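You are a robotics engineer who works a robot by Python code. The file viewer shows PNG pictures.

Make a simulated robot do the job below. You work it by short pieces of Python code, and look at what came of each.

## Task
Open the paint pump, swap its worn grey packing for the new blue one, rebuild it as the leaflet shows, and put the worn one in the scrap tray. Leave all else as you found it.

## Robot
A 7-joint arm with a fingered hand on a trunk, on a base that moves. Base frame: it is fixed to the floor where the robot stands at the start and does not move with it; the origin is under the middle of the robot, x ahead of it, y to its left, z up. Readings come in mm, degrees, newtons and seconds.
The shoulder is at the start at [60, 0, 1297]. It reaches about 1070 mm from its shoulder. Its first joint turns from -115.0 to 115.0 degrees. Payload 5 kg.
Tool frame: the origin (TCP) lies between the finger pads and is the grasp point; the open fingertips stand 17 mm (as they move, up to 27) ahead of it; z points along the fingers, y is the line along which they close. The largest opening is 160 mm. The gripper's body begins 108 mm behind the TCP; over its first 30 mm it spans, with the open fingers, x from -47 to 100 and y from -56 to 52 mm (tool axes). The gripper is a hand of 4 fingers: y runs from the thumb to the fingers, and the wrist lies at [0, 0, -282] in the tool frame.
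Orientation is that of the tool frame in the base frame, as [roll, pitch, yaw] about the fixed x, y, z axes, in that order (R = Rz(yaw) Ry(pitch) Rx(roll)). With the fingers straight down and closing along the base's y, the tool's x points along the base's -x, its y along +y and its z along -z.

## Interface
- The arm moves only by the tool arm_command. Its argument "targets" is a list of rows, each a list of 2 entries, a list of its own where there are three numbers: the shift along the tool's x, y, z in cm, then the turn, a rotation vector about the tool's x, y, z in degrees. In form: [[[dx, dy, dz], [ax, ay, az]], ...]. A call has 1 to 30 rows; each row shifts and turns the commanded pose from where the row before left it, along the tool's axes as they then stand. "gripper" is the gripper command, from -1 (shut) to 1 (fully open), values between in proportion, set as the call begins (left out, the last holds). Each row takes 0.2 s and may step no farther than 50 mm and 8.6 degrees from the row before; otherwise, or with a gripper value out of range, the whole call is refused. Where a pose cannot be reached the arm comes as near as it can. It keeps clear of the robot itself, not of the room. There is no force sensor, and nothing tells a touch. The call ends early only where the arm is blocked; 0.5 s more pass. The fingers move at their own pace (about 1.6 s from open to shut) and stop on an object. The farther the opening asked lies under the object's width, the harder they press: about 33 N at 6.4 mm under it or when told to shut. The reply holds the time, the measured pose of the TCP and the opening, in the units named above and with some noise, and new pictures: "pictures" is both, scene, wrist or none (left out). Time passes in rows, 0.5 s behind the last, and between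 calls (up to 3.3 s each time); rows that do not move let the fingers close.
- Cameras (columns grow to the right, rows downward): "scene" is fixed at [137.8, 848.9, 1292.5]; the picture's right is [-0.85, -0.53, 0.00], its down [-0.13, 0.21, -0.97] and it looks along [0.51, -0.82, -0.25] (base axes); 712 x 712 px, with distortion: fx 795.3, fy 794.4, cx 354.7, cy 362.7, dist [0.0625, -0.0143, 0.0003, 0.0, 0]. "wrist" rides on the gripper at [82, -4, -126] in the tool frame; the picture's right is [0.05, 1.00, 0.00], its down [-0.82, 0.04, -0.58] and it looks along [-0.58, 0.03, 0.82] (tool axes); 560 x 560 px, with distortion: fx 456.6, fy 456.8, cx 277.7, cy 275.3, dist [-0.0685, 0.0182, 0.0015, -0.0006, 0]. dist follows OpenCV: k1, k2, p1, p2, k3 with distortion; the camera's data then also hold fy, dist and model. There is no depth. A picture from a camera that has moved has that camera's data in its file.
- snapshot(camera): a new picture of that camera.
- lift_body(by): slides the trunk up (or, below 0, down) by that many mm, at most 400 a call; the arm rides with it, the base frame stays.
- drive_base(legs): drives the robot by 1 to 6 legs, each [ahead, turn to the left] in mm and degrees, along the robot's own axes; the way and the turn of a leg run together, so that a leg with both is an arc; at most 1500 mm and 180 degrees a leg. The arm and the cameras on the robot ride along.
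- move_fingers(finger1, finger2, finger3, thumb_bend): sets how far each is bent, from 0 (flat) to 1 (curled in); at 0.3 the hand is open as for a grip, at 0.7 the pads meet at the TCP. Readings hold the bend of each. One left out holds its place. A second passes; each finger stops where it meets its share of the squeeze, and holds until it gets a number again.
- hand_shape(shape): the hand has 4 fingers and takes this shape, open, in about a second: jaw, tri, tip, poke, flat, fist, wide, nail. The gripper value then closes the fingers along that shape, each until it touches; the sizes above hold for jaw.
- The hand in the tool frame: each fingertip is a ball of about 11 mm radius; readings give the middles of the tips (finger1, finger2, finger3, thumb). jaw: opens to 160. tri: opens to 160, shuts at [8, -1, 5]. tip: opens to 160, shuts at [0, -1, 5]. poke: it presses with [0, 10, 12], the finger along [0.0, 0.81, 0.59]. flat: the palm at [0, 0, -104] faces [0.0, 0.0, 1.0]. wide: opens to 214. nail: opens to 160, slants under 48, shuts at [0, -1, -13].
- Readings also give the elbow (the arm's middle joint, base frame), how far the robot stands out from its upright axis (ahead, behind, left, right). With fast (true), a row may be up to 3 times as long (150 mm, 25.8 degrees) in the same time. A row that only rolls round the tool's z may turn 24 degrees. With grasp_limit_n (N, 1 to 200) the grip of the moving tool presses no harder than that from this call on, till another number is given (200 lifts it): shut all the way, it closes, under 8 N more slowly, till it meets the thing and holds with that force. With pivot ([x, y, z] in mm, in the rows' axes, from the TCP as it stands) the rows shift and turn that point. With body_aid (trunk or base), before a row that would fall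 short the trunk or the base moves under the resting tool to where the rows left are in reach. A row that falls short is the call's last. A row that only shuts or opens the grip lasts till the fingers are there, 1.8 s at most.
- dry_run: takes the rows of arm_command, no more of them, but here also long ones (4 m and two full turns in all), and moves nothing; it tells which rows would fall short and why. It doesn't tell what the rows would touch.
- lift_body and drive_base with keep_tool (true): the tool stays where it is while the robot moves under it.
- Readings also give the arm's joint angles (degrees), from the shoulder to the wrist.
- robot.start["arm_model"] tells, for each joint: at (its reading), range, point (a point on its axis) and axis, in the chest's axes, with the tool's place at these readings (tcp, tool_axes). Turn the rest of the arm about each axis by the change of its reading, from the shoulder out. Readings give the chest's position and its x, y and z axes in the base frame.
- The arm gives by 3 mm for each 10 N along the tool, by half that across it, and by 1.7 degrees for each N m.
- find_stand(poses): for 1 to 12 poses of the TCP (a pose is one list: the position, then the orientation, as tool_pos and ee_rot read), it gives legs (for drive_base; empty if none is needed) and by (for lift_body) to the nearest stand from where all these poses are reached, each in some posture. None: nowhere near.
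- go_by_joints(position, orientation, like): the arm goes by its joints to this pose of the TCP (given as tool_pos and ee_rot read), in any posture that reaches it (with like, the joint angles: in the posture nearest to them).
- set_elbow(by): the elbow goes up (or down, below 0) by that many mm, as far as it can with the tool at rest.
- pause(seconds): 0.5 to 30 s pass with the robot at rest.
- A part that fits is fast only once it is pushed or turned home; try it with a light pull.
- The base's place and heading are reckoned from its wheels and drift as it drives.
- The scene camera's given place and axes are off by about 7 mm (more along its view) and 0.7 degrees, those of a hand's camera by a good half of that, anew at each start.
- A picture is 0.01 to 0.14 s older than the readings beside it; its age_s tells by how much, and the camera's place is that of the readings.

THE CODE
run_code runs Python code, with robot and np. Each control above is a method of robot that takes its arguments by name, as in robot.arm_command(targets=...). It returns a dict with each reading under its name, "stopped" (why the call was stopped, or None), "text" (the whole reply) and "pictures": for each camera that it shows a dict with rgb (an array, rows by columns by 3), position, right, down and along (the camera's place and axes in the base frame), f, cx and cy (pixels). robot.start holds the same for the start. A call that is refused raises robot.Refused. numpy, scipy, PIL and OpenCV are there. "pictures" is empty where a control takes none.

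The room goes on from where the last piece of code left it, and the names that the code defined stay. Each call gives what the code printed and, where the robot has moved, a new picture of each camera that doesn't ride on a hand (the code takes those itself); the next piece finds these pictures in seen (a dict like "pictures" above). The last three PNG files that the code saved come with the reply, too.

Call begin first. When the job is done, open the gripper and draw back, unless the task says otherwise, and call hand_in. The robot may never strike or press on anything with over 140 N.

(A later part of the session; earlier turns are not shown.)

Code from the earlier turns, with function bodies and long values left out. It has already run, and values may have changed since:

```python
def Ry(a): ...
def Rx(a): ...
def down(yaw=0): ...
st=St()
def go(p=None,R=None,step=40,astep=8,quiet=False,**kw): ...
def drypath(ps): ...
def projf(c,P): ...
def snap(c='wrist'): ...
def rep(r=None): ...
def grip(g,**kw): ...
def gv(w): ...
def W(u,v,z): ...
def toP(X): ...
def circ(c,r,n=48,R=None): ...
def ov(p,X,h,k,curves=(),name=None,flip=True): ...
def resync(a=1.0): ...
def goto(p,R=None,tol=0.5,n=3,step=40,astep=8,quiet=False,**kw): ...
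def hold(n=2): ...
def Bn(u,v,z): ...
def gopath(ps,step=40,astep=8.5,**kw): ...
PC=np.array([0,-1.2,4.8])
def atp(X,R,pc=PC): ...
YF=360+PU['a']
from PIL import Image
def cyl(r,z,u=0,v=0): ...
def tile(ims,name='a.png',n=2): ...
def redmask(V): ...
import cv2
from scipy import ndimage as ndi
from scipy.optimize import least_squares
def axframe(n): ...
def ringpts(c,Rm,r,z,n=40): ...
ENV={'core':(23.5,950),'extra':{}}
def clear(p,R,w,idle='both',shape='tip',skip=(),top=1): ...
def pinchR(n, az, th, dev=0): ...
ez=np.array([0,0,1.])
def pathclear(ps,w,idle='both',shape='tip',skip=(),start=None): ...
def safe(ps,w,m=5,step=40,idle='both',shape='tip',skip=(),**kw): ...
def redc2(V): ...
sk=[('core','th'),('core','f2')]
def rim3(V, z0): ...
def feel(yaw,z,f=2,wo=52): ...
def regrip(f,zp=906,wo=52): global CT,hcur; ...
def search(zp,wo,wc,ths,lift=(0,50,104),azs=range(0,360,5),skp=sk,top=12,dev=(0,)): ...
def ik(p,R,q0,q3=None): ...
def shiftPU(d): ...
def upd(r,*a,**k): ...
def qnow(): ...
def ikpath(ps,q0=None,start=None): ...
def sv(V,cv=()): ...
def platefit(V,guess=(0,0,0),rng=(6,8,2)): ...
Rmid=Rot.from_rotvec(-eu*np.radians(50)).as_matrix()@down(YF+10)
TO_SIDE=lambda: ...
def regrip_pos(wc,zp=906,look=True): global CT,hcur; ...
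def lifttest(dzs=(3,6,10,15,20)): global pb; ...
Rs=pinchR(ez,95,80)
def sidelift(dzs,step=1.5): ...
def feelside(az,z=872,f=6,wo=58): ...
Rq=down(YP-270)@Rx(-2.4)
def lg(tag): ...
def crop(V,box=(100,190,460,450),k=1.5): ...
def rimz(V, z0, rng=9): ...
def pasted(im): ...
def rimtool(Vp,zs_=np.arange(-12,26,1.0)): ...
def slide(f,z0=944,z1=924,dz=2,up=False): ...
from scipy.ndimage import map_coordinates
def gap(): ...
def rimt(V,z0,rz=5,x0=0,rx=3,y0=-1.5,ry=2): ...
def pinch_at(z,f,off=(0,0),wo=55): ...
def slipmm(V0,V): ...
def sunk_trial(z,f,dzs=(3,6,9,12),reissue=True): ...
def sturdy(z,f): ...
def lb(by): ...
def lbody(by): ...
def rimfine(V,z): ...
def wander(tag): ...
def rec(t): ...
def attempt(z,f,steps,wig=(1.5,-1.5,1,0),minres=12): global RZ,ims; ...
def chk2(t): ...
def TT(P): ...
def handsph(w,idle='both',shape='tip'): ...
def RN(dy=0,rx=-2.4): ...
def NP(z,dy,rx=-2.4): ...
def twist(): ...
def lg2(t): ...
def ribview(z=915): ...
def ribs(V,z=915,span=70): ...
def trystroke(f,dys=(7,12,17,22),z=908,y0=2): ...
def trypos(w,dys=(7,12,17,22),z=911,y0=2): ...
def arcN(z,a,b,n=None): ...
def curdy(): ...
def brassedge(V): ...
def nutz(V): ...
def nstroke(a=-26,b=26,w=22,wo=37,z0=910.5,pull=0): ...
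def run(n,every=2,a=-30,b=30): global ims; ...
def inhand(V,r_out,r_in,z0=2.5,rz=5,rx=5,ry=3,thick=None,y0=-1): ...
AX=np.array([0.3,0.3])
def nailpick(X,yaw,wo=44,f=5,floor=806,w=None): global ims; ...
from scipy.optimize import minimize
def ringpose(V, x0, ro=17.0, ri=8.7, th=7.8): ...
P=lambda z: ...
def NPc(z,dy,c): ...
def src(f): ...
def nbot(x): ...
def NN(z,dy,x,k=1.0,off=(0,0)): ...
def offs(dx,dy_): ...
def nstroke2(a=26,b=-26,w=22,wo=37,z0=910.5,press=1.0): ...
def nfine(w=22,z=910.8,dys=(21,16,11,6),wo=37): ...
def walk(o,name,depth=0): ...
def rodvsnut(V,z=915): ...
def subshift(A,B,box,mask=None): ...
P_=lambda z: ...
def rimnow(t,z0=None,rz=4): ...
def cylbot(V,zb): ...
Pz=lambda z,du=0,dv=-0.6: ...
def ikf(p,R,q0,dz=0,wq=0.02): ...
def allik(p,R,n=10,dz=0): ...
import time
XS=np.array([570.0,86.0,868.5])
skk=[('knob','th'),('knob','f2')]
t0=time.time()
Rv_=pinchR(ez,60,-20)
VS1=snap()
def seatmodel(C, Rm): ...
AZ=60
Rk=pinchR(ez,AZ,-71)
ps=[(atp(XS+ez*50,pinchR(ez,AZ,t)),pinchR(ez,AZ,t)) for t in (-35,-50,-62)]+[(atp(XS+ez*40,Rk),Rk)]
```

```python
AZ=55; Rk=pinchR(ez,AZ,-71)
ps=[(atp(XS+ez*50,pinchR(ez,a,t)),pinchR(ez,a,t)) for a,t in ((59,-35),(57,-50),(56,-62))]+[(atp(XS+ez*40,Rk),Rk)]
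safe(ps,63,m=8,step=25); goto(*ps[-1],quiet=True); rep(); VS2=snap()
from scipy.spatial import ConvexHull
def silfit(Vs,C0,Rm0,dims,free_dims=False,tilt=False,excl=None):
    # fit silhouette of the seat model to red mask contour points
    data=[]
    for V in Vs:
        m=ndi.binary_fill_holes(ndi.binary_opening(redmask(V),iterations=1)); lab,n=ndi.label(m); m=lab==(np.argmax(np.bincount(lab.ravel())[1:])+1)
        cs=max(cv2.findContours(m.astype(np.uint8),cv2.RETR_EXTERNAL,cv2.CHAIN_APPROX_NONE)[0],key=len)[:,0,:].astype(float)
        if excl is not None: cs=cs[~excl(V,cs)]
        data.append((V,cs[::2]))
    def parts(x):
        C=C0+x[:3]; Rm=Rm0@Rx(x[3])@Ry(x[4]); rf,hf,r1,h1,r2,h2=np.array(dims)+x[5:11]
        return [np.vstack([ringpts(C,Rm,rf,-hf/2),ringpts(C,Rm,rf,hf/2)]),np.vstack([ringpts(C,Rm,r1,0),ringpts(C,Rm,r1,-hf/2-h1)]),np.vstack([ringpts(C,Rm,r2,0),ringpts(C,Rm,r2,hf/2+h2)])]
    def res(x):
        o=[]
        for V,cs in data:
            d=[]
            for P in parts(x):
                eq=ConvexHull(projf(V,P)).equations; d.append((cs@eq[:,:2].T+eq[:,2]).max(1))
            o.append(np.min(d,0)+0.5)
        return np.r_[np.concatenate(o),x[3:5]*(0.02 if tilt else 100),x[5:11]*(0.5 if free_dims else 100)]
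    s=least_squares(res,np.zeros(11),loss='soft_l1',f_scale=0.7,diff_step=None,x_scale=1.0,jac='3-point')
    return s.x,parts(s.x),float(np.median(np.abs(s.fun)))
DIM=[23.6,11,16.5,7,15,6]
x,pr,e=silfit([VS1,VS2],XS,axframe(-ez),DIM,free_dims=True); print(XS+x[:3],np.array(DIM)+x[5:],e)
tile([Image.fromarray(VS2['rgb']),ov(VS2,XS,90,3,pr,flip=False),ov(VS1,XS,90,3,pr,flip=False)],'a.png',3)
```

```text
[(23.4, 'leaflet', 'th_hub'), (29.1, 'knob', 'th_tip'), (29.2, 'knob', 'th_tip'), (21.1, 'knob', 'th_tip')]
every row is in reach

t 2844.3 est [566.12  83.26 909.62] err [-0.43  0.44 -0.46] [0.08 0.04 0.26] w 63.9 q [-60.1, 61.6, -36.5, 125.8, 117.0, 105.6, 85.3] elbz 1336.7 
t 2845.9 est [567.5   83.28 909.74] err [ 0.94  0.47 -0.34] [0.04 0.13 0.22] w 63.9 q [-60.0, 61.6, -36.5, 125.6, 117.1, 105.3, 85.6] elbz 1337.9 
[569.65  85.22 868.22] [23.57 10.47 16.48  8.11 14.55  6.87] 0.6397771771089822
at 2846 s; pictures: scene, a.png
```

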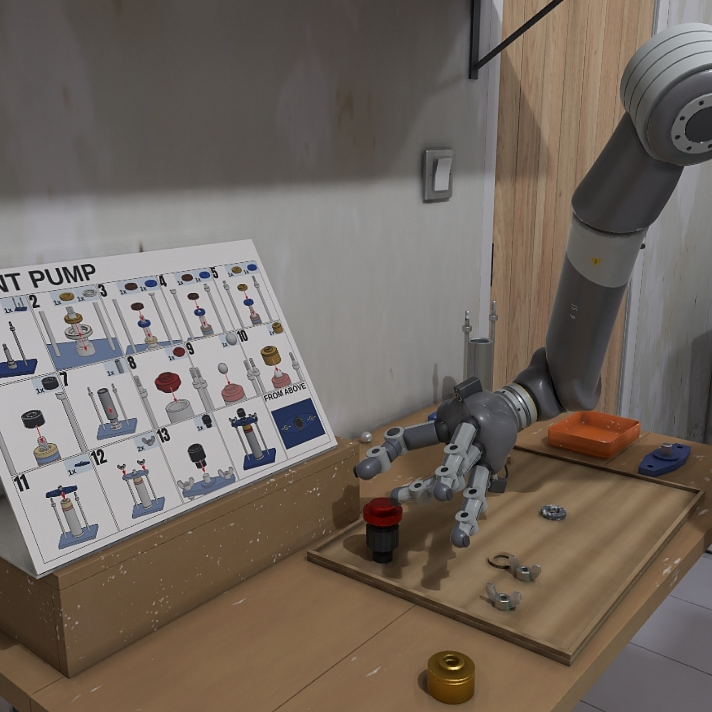

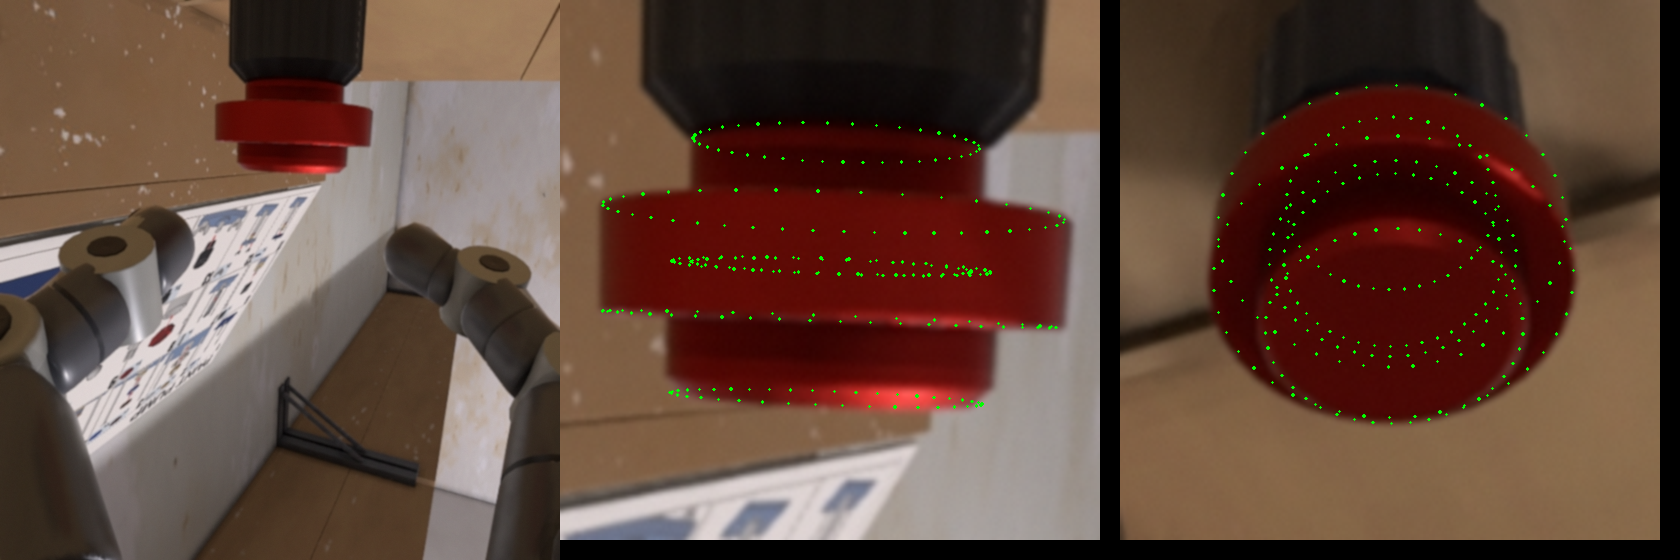

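```python
XS=XS+x[:3]; DIM=[23.6,10.5,16.5,8,14.6,6.9]; ims=[]
for dz in (20,8):
    go(atp(XS+ez*dz,Rk),Rk,step=10,quiet=True); lg2('dz%d'%dz)
goto(atp(XS,Rk),Rk,step=5,quiet=True,tol=0.35,n=4); lg2('at'); print(st.e+st.eR@PC-XS)
V=snap(); VS3=V
x3,pr,e=silfit([VS1,V],XS,axframe(-ez),DIM); print('fit rel pinch',XS+x3[:3]-(st.e+st.eR@PC),e)
T=np.array(st.last['fingertips']); tips=st.e+T[[1,3]]@st.eR.T; print(tips-XS-x3[:3])
S_=snap('scene')
tile([Image.fromarray(V['rgb']),ov(V,XS,110,3,pr,flip=False),crop(S_,(330,420,590,640),3)],'a.png',3)
```

```text
dz20     t2846.9 w63.9 g65.0 c-0.1 e-p [-0.4 -0.6  0.2] twist 0.21
dz8      t2847.7 w63.9 g65.0 c-0.1 e-p [-0.9 -0.6  0.3] twist 0.29
at       t2850.2 w63.9 g65.0 c-0.1 e-p [-1.2 -0.4  0.4] twist 0.21
[0.76 0.48 1.03]
fit rel pinch [-1.25 -1.7   1.25] 1.0870783278117564
[[-35.13  25.75  -1.22]
 [ 38.01 -21.36  -1.63]]
at 2850 s; pictures: scene, a.png
```

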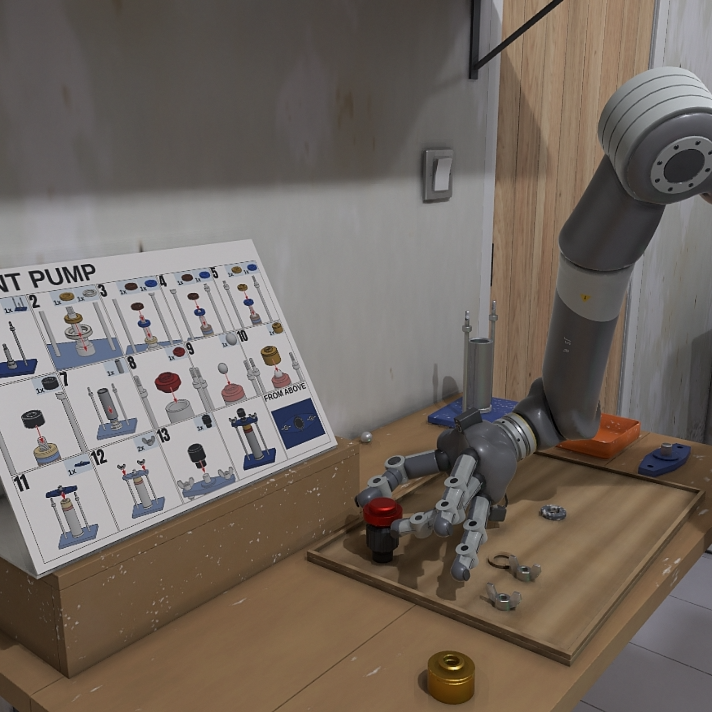

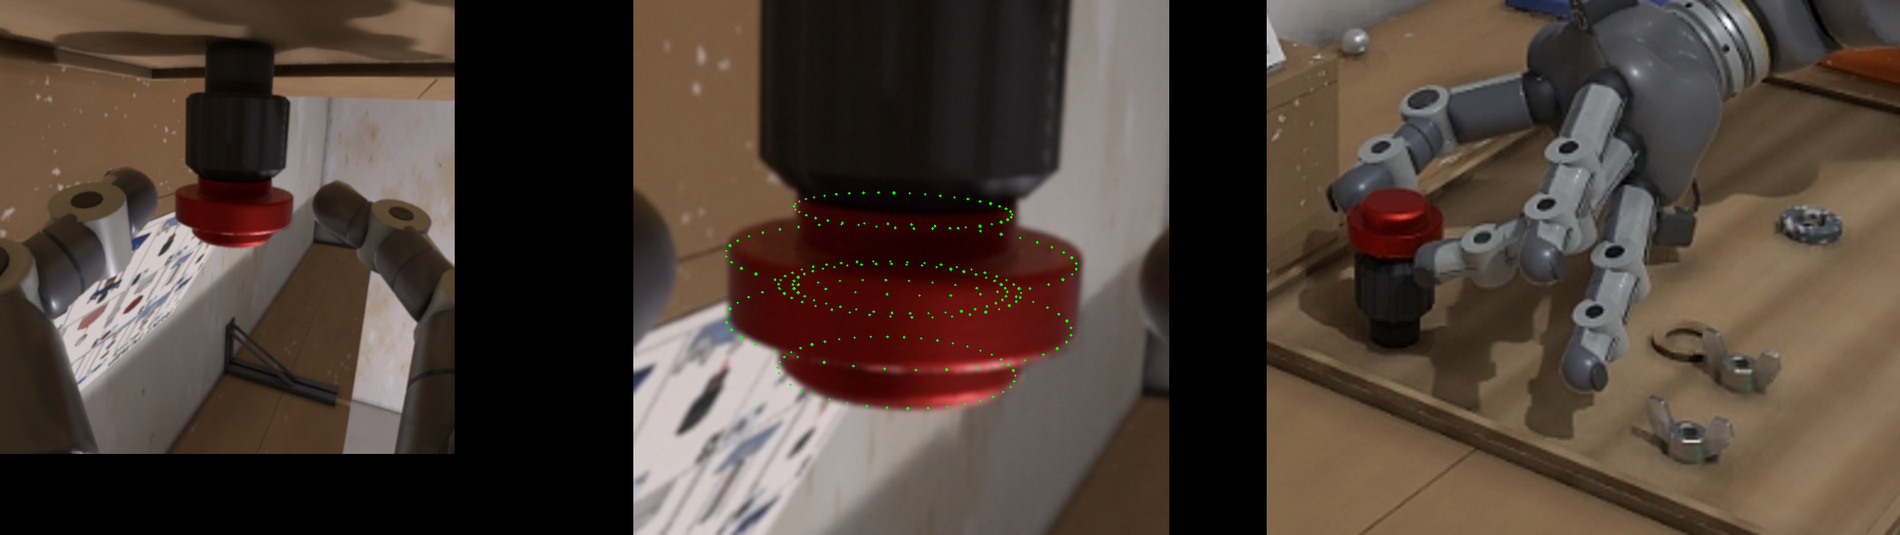

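```python
back=np.r_[Rk[:2,2],0]; back/=np.linalg.norm(back)
tgt=st.e+ez*1.4-back*1.3
goto(tgt,Rk,quiet=True,tol=0.4,n=3); print(st.e-tgt); ims=[]
grip(gv(52),grasp_limit_n=200); lg2('52'); V=snap(); ims.append(crop(V,(130,170,450,340),2.5))
x4,pr,e=silfit([V],XS,axframe(-ez),DIM,excl=lambda V,cs:(cs[:,1]<projf(V,XS[None])[0,1]-8)&(abs(cs[:,0]-projf(V,XS[None])[0,0])<52))
print('fit rel pinch (tool)',st.eR.T@(XS+x4[:3]-st.e)-PC,'world',XS+x4[:3]-(st.e+st.eR@PC),e)
ims.append(ov(V,XS,85,4,pr,flip=False)); tile(ims,'a.png',2); print(st.last['fingertips'])
```

```text
[-0.84  0.29  0.21]
52       t2853.3 w51.7 g53.0 c0.2 e-p [ 0.1  1.2 -0.3] twist 0.21
fit rel pinch (tool) [-1.07  0.33  4.86] world [ 2.38  4.35 -0.56] 0.8485526703650237
[[29.7, 121.6, -10.2], [0.2, 36.7, 7.4], [-30.1, 123.0, -14.0], [0.2, -38.3, 4.0]]
at 2853 s; pictures: scene, a.png
```

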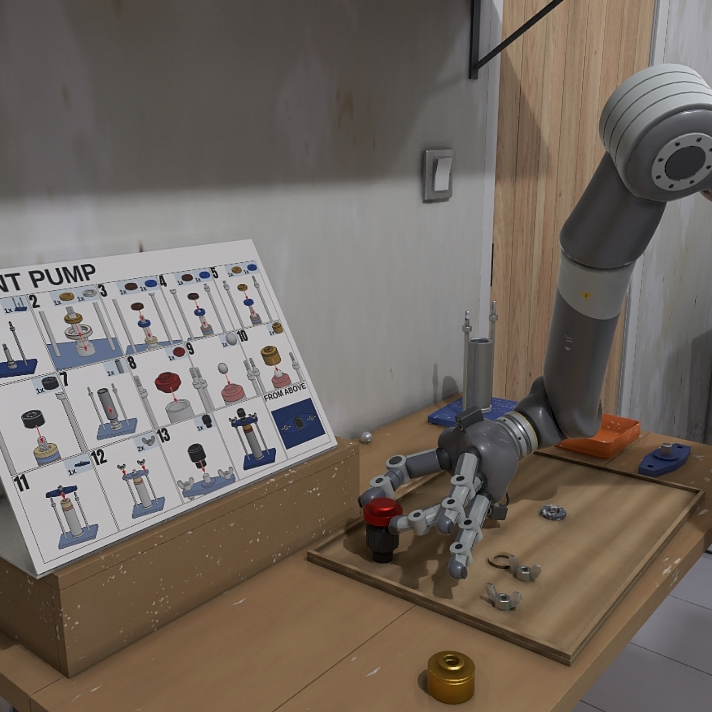

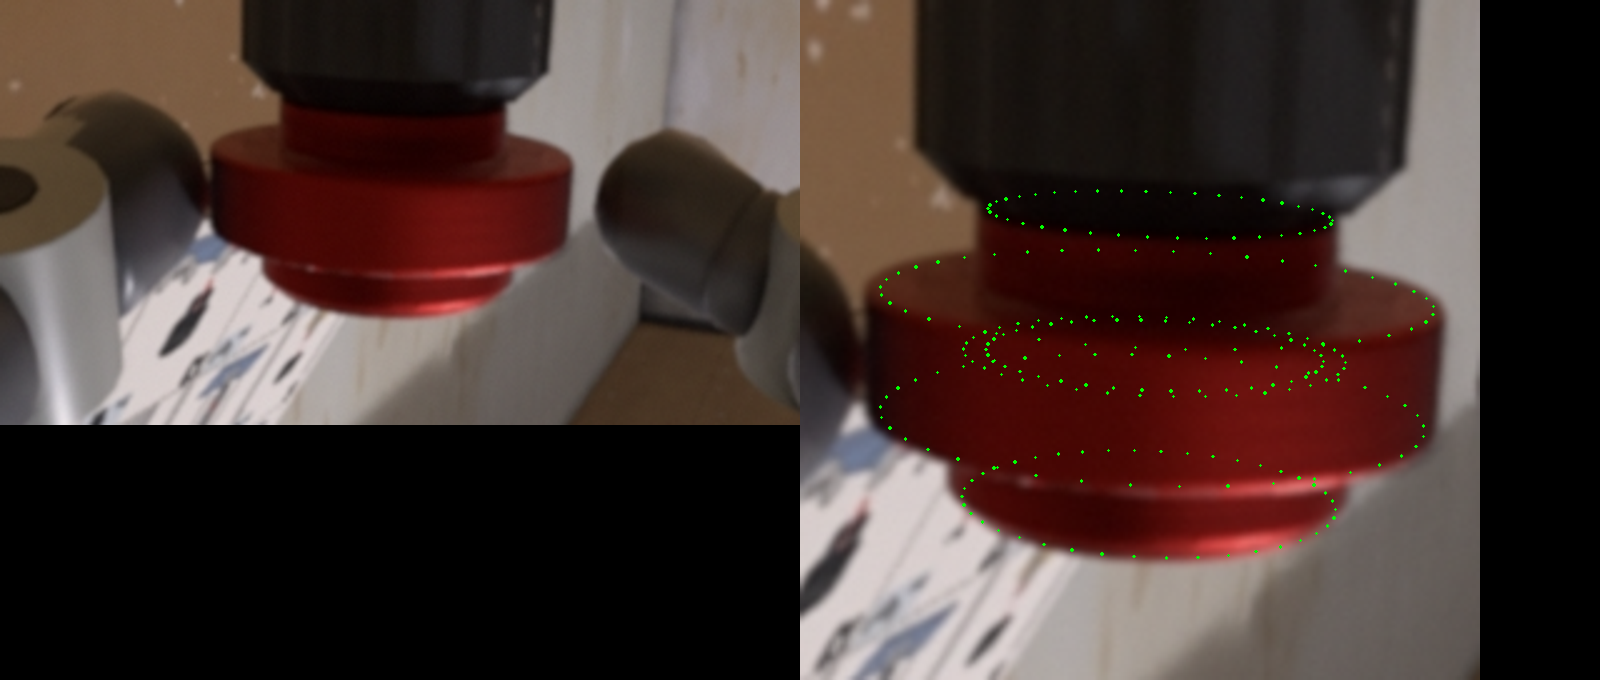

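```python
go(st.p-Rk[:,1]*1.2,Rk,quiet=True); ims=[]
grip(-1,grasp_limit_n=8); lg2('shut'); print(st.last['fingertips']); ims.append(crop(snap(),(130,150,450,340),2.2))
hold(3); lg2('hold'); ims.append(crop(snap(),(130,150,450,340),2.2))
go(st.p+ez*6,Rk,step=3,quiet=True); lg2('up6'); print(st.last['fingertips']); ims.append(crop(snap(),(130,150,450,340),2.2))
hold(4); lg2('hold'); V=snap(); ims.append(crop(V,(130,150,450,340),2.2))
tile(ims,'a.png',2)
```

```text
shut     t2855.3 w44.2 g43.5 c0.6 e-p [1.1 1.3 0.2] twist 0.21
[[30.2, 107.6, -0.7], [0.4, 32.4, 5.4], [-30.3, 113.2, -5.1], [0.2, -33.1, 4.0]]
hold     t2856.2 w42.8 g43.5 c0.6 e-p [0.4 0.8 0. ] twist 0.17
trunk z 1181.2 -> 1178.8
up6      t2856.9 w43.2 g43.5 c0.6 e-p [1.3 1.1 1.2] twist 0.21
[[30.0, 101.4, 2.3], [0.4, 32.4, 5.4], [-29.9, 95.0, 3.7], [0.2, -33.1, 4.0]]
hold     t2857.8 w43.2 g43.5 c0.6 e-p [2.1 0.8 1.1] twist 0.21
at 2858 s; pictures: scene, a.png
```

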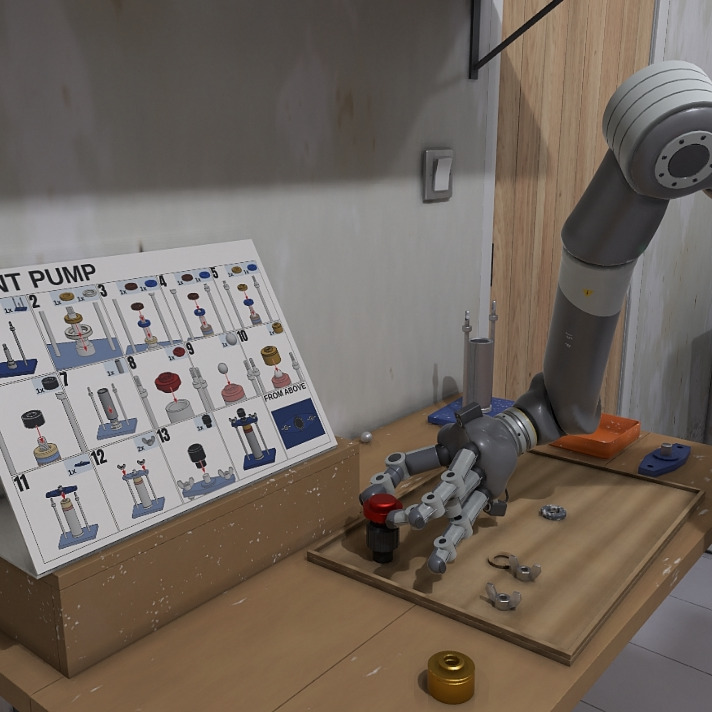

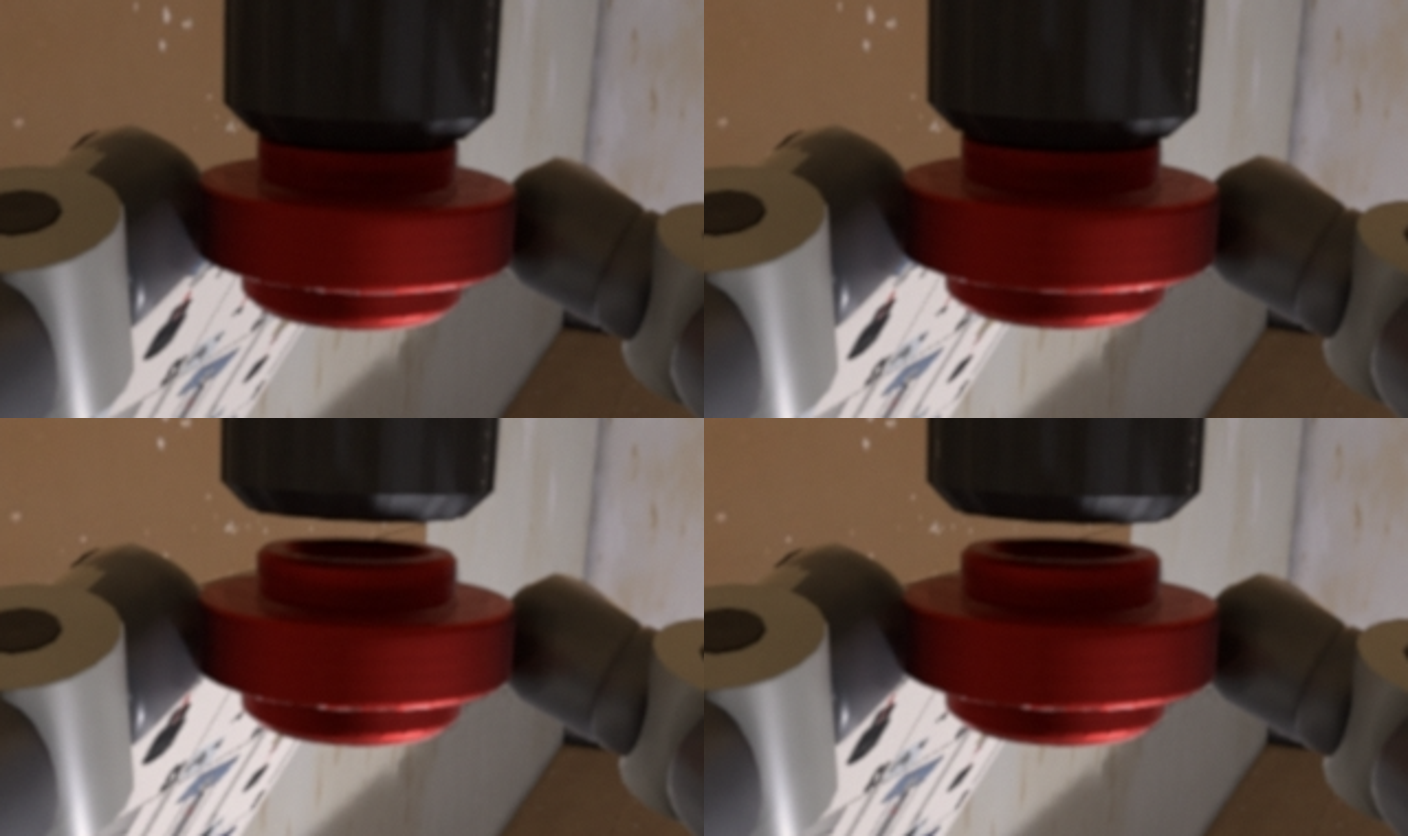

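```python
ENV['extra']['knob']=((569.6,85.2),20,806,857)
VS4=snap(); r0=redc2(VS4); print(r0)
go(st.p+ez*50,Rk,step=10,quiet=True)
P1=atp([520,-20,960],pinchR(ez,58,-55)); 
ps=[(P1,pinchR(ez,58,-55)),(atp([480,-150,980],pinchR(ez,70,-25)),pinchR(ez,70,-25)),(Bn(-220,100,1000),down(95))]
def route(z): return [(Bn(-220,100,z),down(130)),(Bn(-220,100,z),down(165)),(Bn(-220,100,z),down(200)),(Bn(-220,100,z),down(240)),(Bn(-220,100,z),down(280)),(Bn(-200,110,z),down(315)),(Bn(-160,130,z),down(YF))]
Rp=pinchR(ez,98,105)
tail=[(Bn(-140,150,1020),Rmid),(Bn(-100,140,1020),Rs),(atp(W(-30,110,1050),pinchR(ez,98,95)),pinchR(ez,98,95)),(atp(W(*AX,1055),Rp),Rp),(atp(W(*AX,955),Rp),Rp)]
allp=ps+route(1000)+tail
ikpath(allp); print(pathclear(allp,44,skip=sk)); drypath(allp); print(redc2(snap()), Rmid)
```

```text
(np.float64(291.1), np.float64(253.2), np.int64(9329))
[-48.  36. -38. 138.  96.  78.  94.] err 0.0 q7 87.0 94.0
[-40.  18. -38. 131.  43.  52. 138.] err 0.0 q7 94.0 138.0
[-28.  19. -38. 122.   3.  52. 135.] err 0.0 q7 135.0 139.0
[-28.  19. -38. 122.   3.  52. 100.] err 0.0 q7 100.0 135.0
[-28.  19. -38. 122.   3.  52.  65.] err 0.0 q7 65.0 100.0
[-28.  19. -38. 122.   3.  52.  30.] err 0.0 q7 30.0 65.0
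[-28.  19. -38. 122.   3.  52. -10.] err 0.0 q7 -10.0 30.0
[-28.  19. -38. 122.   3.  52. -50.] err 0.0 q7 -50.0 -10.0
[-29.  21. -38. 118.   4.  54. -85.] err 0.0 q7 -85.0 -50.0
[ -30.   27.  -38.  111.    6.   58. -120.] err 0.0 q7 -120.0 -85.0
[-51.  45. -38.  98. -45.  77. -86.] err 0.0 q7 -120.0 -86.0
[ -55.   61.  -38.   94.  -68.   85. -159.] err 0.0 q7 -159.0 -86.0
[ -50.   69.  -38.   87.  -84.   92. -158.] err 0.0 q7 -159.0 -158.0
[ -37.   74.  -38.   84.  -96.   93. -151.] err 0.0 q7 -158.0 -151.0
[ -36.   88.  -38.   73.  -90.   94. -150.] err 0.0 q7 -151.0 -150.0
[(51.1, 'riser', 'th'), (98.9, 'nutL', 'idle+30_tip'), (143.1, 'rodL', 'th_hub'), (143.1, 'rodL', 'th_hub'), (151.5, 'scrap', 'f2_nail'), (115.4, 'core', 'idle+30_tip'), (69.7, 'rodL', 'idle_nail'), (69.8, 'rodL', 'idle_nail'), (87.1, 'rodL', 'idle-30_tip'), (136.8, 'rodL', 'th_hub'), (72.4, 'leaflet', 'wrist'), (24.0, 'leaflet', 'wrist'), (35.8, 'leaflet', 'wrist'), (26.5, 'rodL', 'th_hub'), (23.7, 'rodL', 'th_hub')]
every row is in reach

(np.float64(291.8), np.float64(252.0), np.int64(9481)) [[-0.99 -0.03 -0.11]
 [ 0.07  0.65 -0.76]
 [ 0.1  -0.76 -0.64]]
at 2859 s; pictures: scene
```

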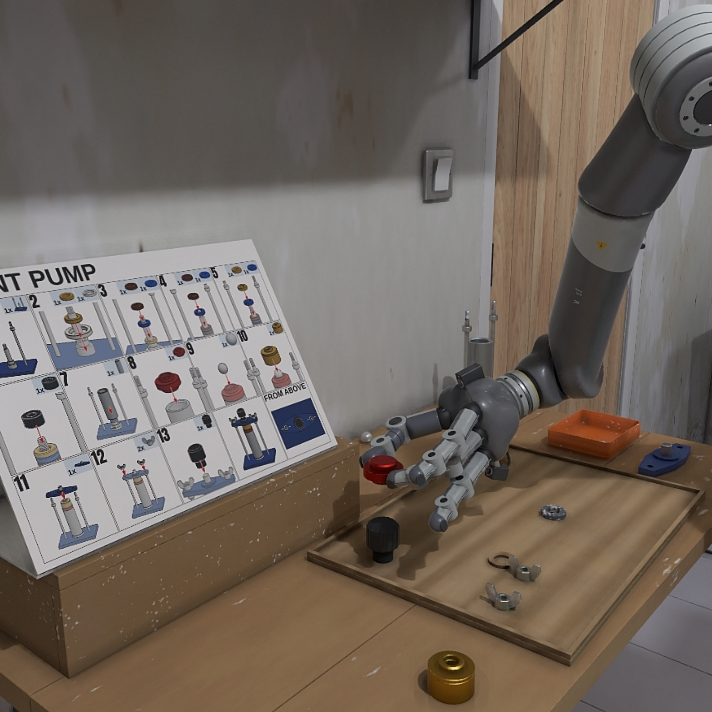

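```python
def route(z): return [(Bn(-220,200,z),down(y)) for y in (130,165,200,240,280,315)]+[(Bn(-180,170,z+20),down(YF))]
ps=[(P1,pinchR(ez,58,-55)),(atp([490,-130,960],pinchR(ez,70,-25)),pinchR(ez,70,-25)),(Bn(-220,200,950),down(95))]
tail=[(Bn(-135,135,1020),Rmid),(Bn(-100,120,1020),Rs),(atp(W(-30,105,1050),pinchR(ez,98,95)),pinchR(ez,98,95)),(atp(W(*AX,1055),Rp),Rp)]
print(pathclear(ps+route(950)+tail,44)); assert drypath(ps+route(950)+tail)
ims=[]
def seatchk(t):
    V=snap(); r=redc2(V); print(t,r,'gap %.1f'%gap(),st.last['joint angles']); ims.append(crop(V,(130,150,450,340),1.6)); assert gap()>38; return V
gopath(ps[:1],step=15,astep=5); seatchk('a')
gopath(ps[1:],step=15,astep=5); seatchk('b')
gopath(route(950)[:4],step=15,astep=7); seatchk('c')
gopath(route(950)[4:],step=15,astep=7); seatchk('d')
tile(ims,'a.png',2)
```

```text
[(51.1, 'riser', 'th'), (98.9, 'nutL', 'idle+30_tip'), (114.3, 'peg', 'th_nail'), (114.3, 'peg', 'th_nail'), (115.3, 'scrap', 'idle_nail'), (115.4, 'scrap', 'idle_nail'), (107.2, 'rodL', 'idle_nail'), (107.2, 'rodL', 'idle_nail'), (115.9, 'peg', 'f2_nail'), (122.5, 'peg', 'f2_nail'), (85.4, 'leaflet', 'wrist'), (41.2, 'leaflet', 'wrist'), (48.0, 'rodL', 'th_nail'), (26.3, 'rodL', 'th_hub')]
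every row is in reach

a (np.float64(291.7), np.float64(251.6), np.int64(9659)) gap 43.5 [-61.1, 45.9, -53.2, 137.3, 92.9, 93.5, 95.2]
b (np.float64(289.0), np.float64(252.0), np.int64(9446)) gap 41.5 [-66.1, 50.8, -74.3, 121.6, 41.0, 70.1, 107.1]
c (np.float64(313.9), np.float64(313.0), np.int64(15633)) gap 42.9 [-41.8, 27.0, -39.2, 121.9, 14.7, 46.0, -4.4]
d (np.float64(266.4), np.float64(238.2), np.int64(10507)) gap 42.9 [-15.3, 24.1, -13.8, 114.8, -4.2, 48.9, -102.3]
at 2873 s; pictures: scene, a.png
```

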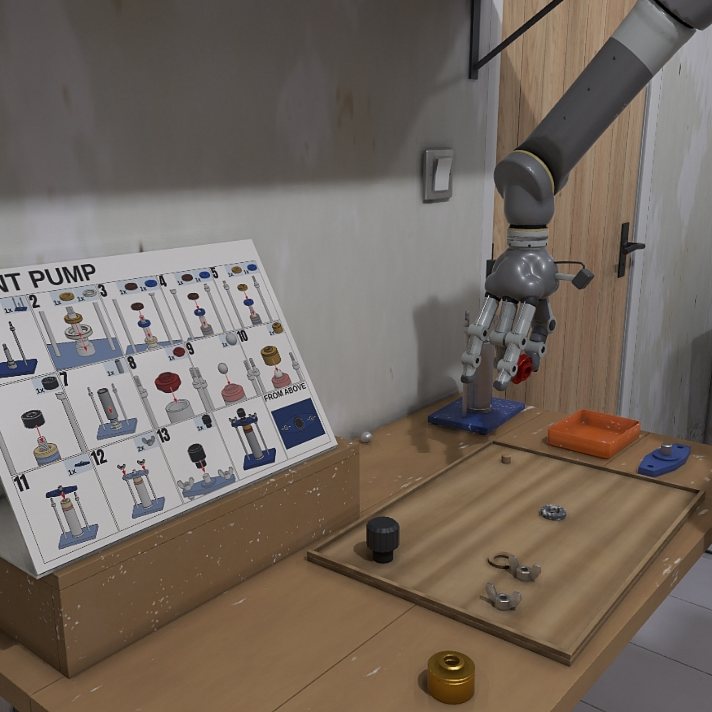

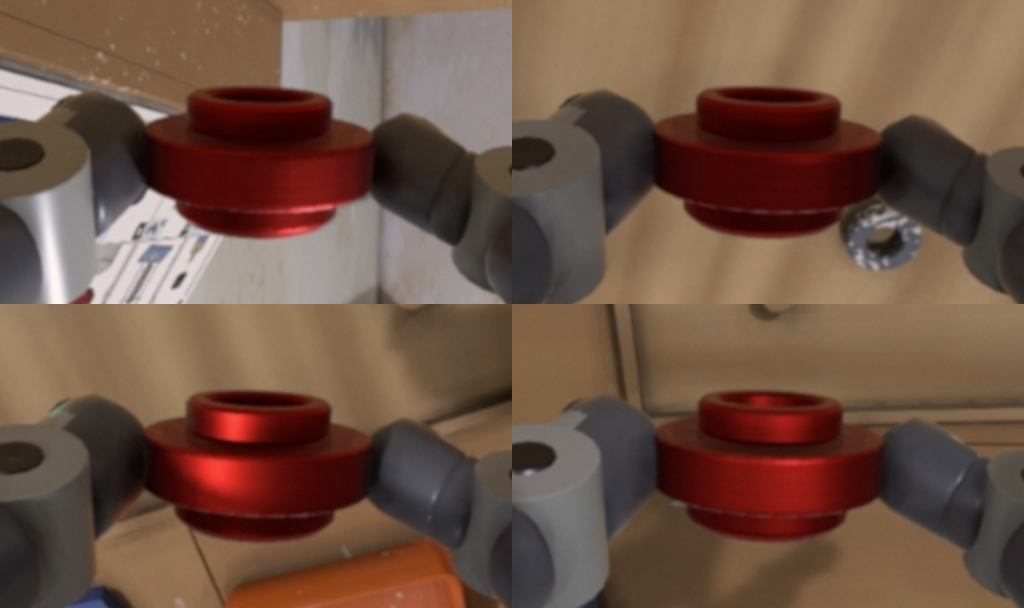

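```python
ims=[]
assert drypath(tail+[(atp(W(*AX,955),Rp),Rp)])
gopath(tail[:1],step=15,astep=6); seatchk('e')
gopath(tail[1:2],step=15,astep=6); seatchk('f'); print(st.last['elbow'])
gopath(tail[2:3],step=15,astep=5); V=seatchk('g'); print(st.last['elbow'])
gopath(tail[3:4],step=12,astep=5); V=seatchk('h'); print(st.last['elbow']); rep()
tile([Image.fromarray(V['rgb'])]+ims[:3],'a.png',2)
```

```text
every row is in reach

e (np.float64(302.5), np.float64(214.1), np.int64(11611)) gap 42.9 [-45.3, 42.8, -31.8, 98.3, -50.3, 77.0, -82.9]
f (np.float64(310.1), np.float64(275.4), np.int64(11022)) gap 42.9 [-48.3, 57.6, -29.6, 95.7, -77.9, 87.5, -155.0]
[327.4, -42.3, 1355.9]
g (np.float64(299.2), np.float64(261.0), np.int64(9931)) gap 42.9 [-48.4, 68.3, -36.8, 86.8, -84.8, 92.5, -157.7]
[347.2, -30.7, 1291.9]
h (np.float64(290.8), np.float64(251.8), np.int64(9439)) gap 42.9 [-40.2, 77.2, -42.6, 82.8, -90.1, 88.4, -151.1]
[392.5, -68.3, 1236.3]
t 2883.6 est [ 686.68 -473.13 1052.23] err [ 2.52  0.64 -1.51] [ 0.12 -0.08  0.37] w 43.1 q [-40.2, 77.2, -42.6, 82.8, -90.1, 88.4, -151.1] elbz 1236.3
at 2884 s; pictures: scene, a.png
```

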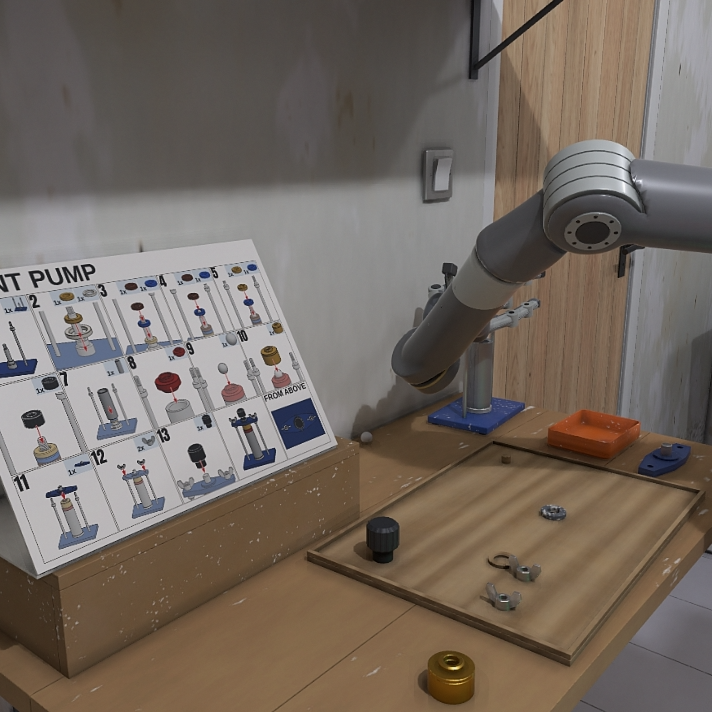

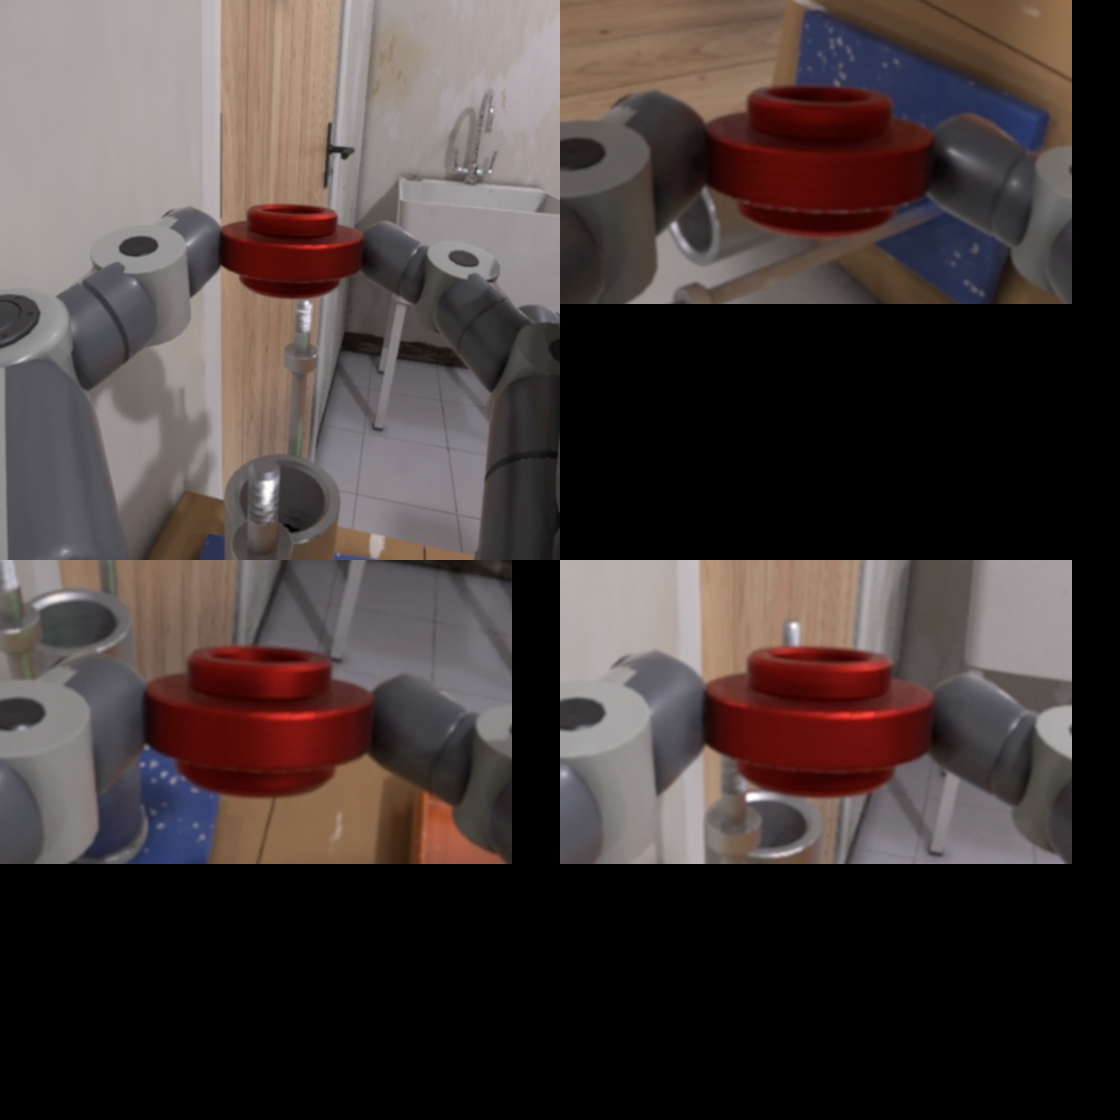

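```python
resync(0.8)
go(atp(W(*AX,1010),Rp),Rp,step=12,quiet=True); goto(atp(W(*AX,976),Rp),Rp,step=10,quiet=True,tol=0.5); rep()
V=snap(); VS5=V
def redmask(V):
    a=V['rgb'].astype(float)
    m=(a[...,0]>1.8*a[...,1])&(a[...,0]>1.8*a[...,2])&(a[...,0]>20); m[:170]=0; m[330:]=0; m[:,:200]=0; m[:,390:]=0; return m
Rm0=st.eR@Rk.T@axframe(-ez); C0=st.e+st.eR@PC
x5,pr,e=silfit([V],C0,Rm0,[24,10.5,16.8,8,15,6.9],tilt=True); Cs=C0+x5[:3]; ns=(Rm0@Rx(x5[3])@Ry(x5[4]))[:,2]
print('seat rel pinch tool',st.eR.T@x5[:3],'tilt',x5[3:5],'n',ns,'uv',toP(Cs),e)
tile([Image.fromarray(V['rgb']),ov(V,W(0,0,962),110,4,pr+[cyl(23.7,950,*AX),cyl(18.9,950,*AX),cyl(8,987,0,55),cyl(8,987,0,-55)],flip=False)],'a.png',2)
```

```text
t 2887.6 est [ 683.78 -473.94  973.41] err [-0.38 -0.17 -1.33] [ 0.15 -0.06  0.37] w 43.1 q [-38.0, 86.1, -40.2, 76.0, -87.9, 90.8, -149.5] elbz 1177.2 
seat rel pinch tool [ 3.6   0.49 -4.62] tilt [-11.44  -4.56] n [-0.01 -0.28  0.96] uv [ -1.37   5.37 976.95] 1.670902432166514
at 2888 s; pictures: scene, a.png
```

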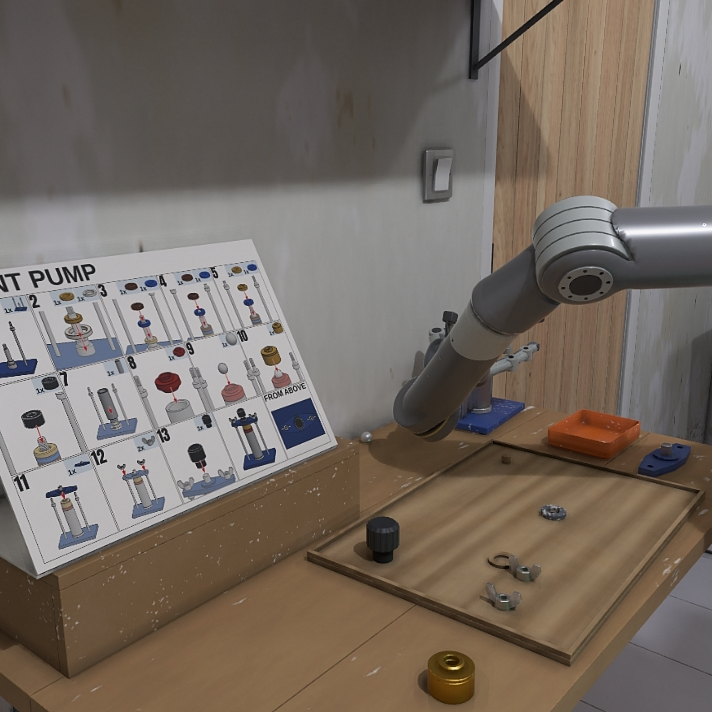

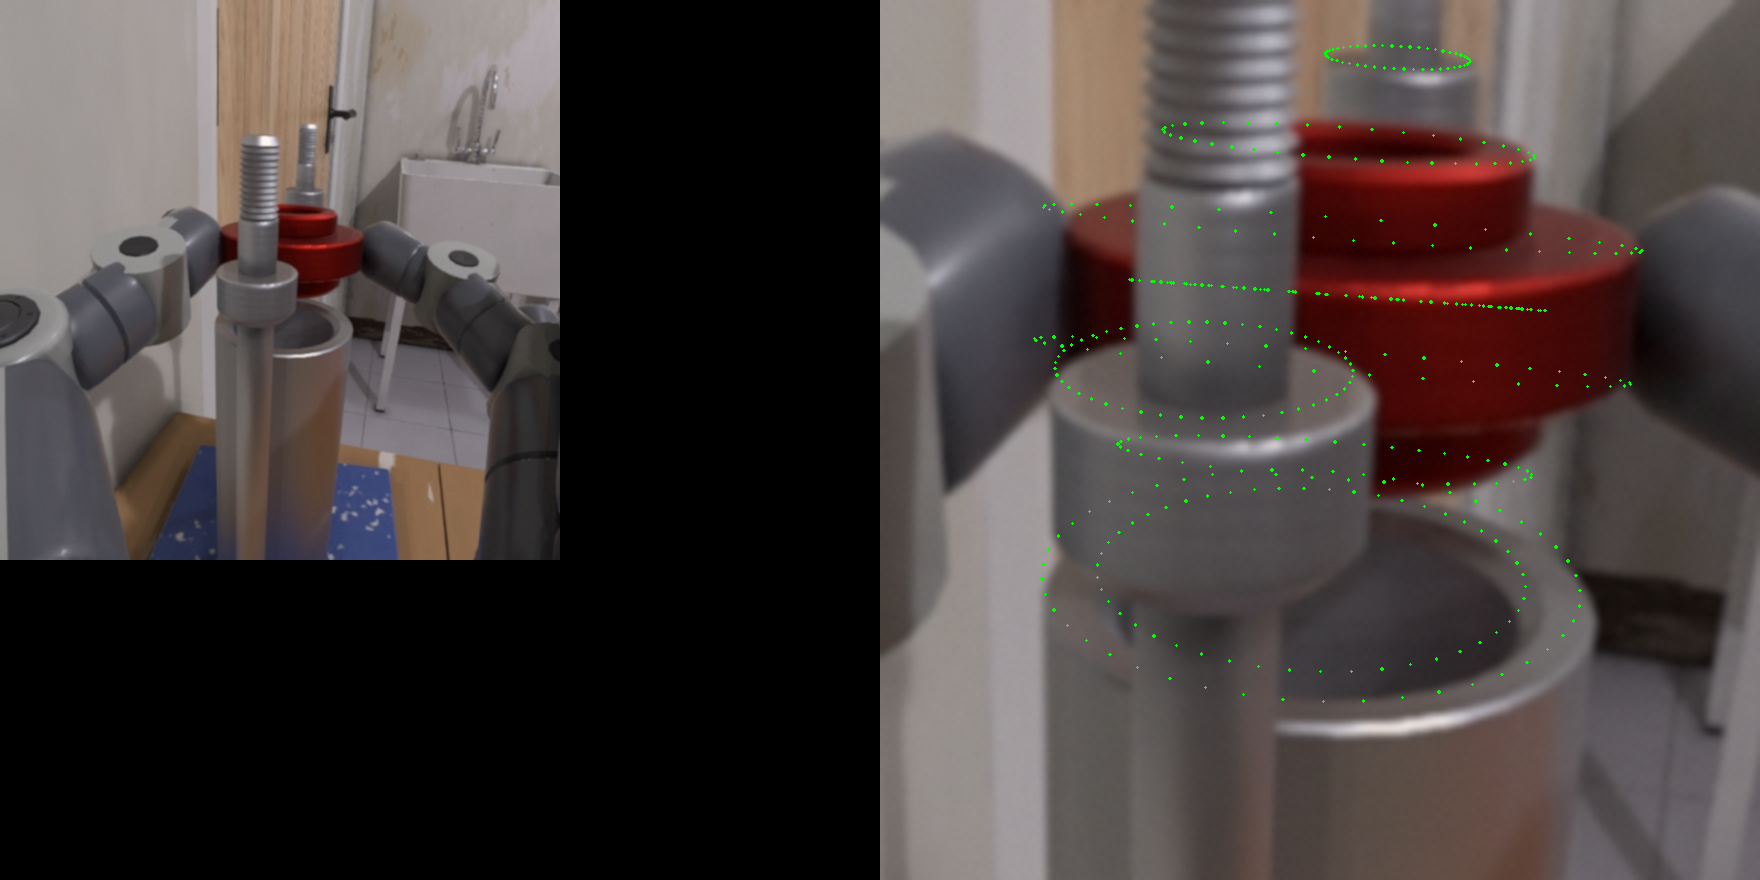

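```python
go(atp(W(*AX,1030),Rp),Rp,step=12,quiet=True); hold(2); VS6=snap()
Rm0=st.eR@Rk.T@axframe(-ez); C0=st.e+st.eR@PC
x5,pr,e=silfit([VS6],C0,Rm0,[24,10.5,16.8,8,15,6.9],tilt=True); Cs=C0+x5[:3]; ns=(Rm0@Rx(x5[3])@Ry(x5[4]))[:,2]
print('seat rel pinch tool',st.eR.T@x5[:3],'tilt',x5[3:5],'n',ns,'uv',toP(Cs),e)
def rimfit3(Vs,X0,arcs,rs=(23.9,19.2)):
    G=[cv2.GaussianBlur(V['rgb'].astype(np.float32),(0,0),0.9) for V in Vs]
    def sc(d):
        s=0
        for V,g,arc in zip(Vs,G,arcs):
            t=np.radians(arc); dirs=np.stack([np.cos(t),np.sin(t),0*t],1)
            for r in rs:
                c=X0+d[:3]; q=projf(V,c+dirs*r); q2=projf(V,c+dirs*(r+.3)); tn=projf(V,c+np.stack([np.cos(t+.01),np.sin(t+.01),0*t],1)*r)-q
                nn=np.c_[tn[:,1],-tn[:,0]]; nn/=np.linalg.norm(nn,axis=1)[:,None]
                f=lambda q:np.stack([map_coordinates(g[...,k],[q[:,1],q[:,0]],order=1) for k in range(3)],1)
                s+=np.sqrt(np.linalg.norm(f(q+nn)-f(q-nn),axis=1)).mean()
        return -s
    c=sorted(((sc(np.array([a,b,z])),a,b,z) for a in np.arange(-2,2.1,1) for b in np.arange(-5,5.1,1) for z in np.arange(-4,3.1,.7)))
    out=[]
    for cc in c[:4]:
        r=minimize(sc,cc[1:],method='Nelder-Mead',options=dict(initial_simplex=np.array(cc[1:])+np.vstack([np.zeros(3),np.eye(3)*.5]),maxfev=200)); out.append((r.fun,r.x))
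    out.sort(key=lambda o:o[0]); print([(round(o[0],2),o[1].round(1)) for o in out]); return X0+out[0][1]
Xr=rimfit3([VS5,VS6],W(*AX,950),[np.arange(90,260,5),np.r_[np.arange(110,420,5)]]); print(toP(Xr))
cv_=[circ(Xr,23.9),circ(Xr,19.2)]
tile([ov(VS6,Xr,90,4,cv_,flip=False),ov(VS5,Xr,90,4,cv_,flip=False),ov(VS6,Cs,90,4,pr,flip=False)],'a.png',2)
```

```text
seat rel pinch tool [-0.42  1.86  3.  ] tilt [-0.93 -0.51] n [ 0.01 -0.09  1.  ] uv [  -1.72   -4.16 1028.66] 0.9653994795447574
[(np.float64(-18.86), array([-1.6,  0. , -2.4])), (np.float64(-18.6), array([-1.3,  1. , -1.2])), (np.float64(-18.6), array([-1.3,  1. , -1.2])), (np.float64(-18.6), array([-1.3,  1. , -1.2]))]
[ -1.28   0.24 947.62]
at 2890 s; pictures: scene, a.png
```

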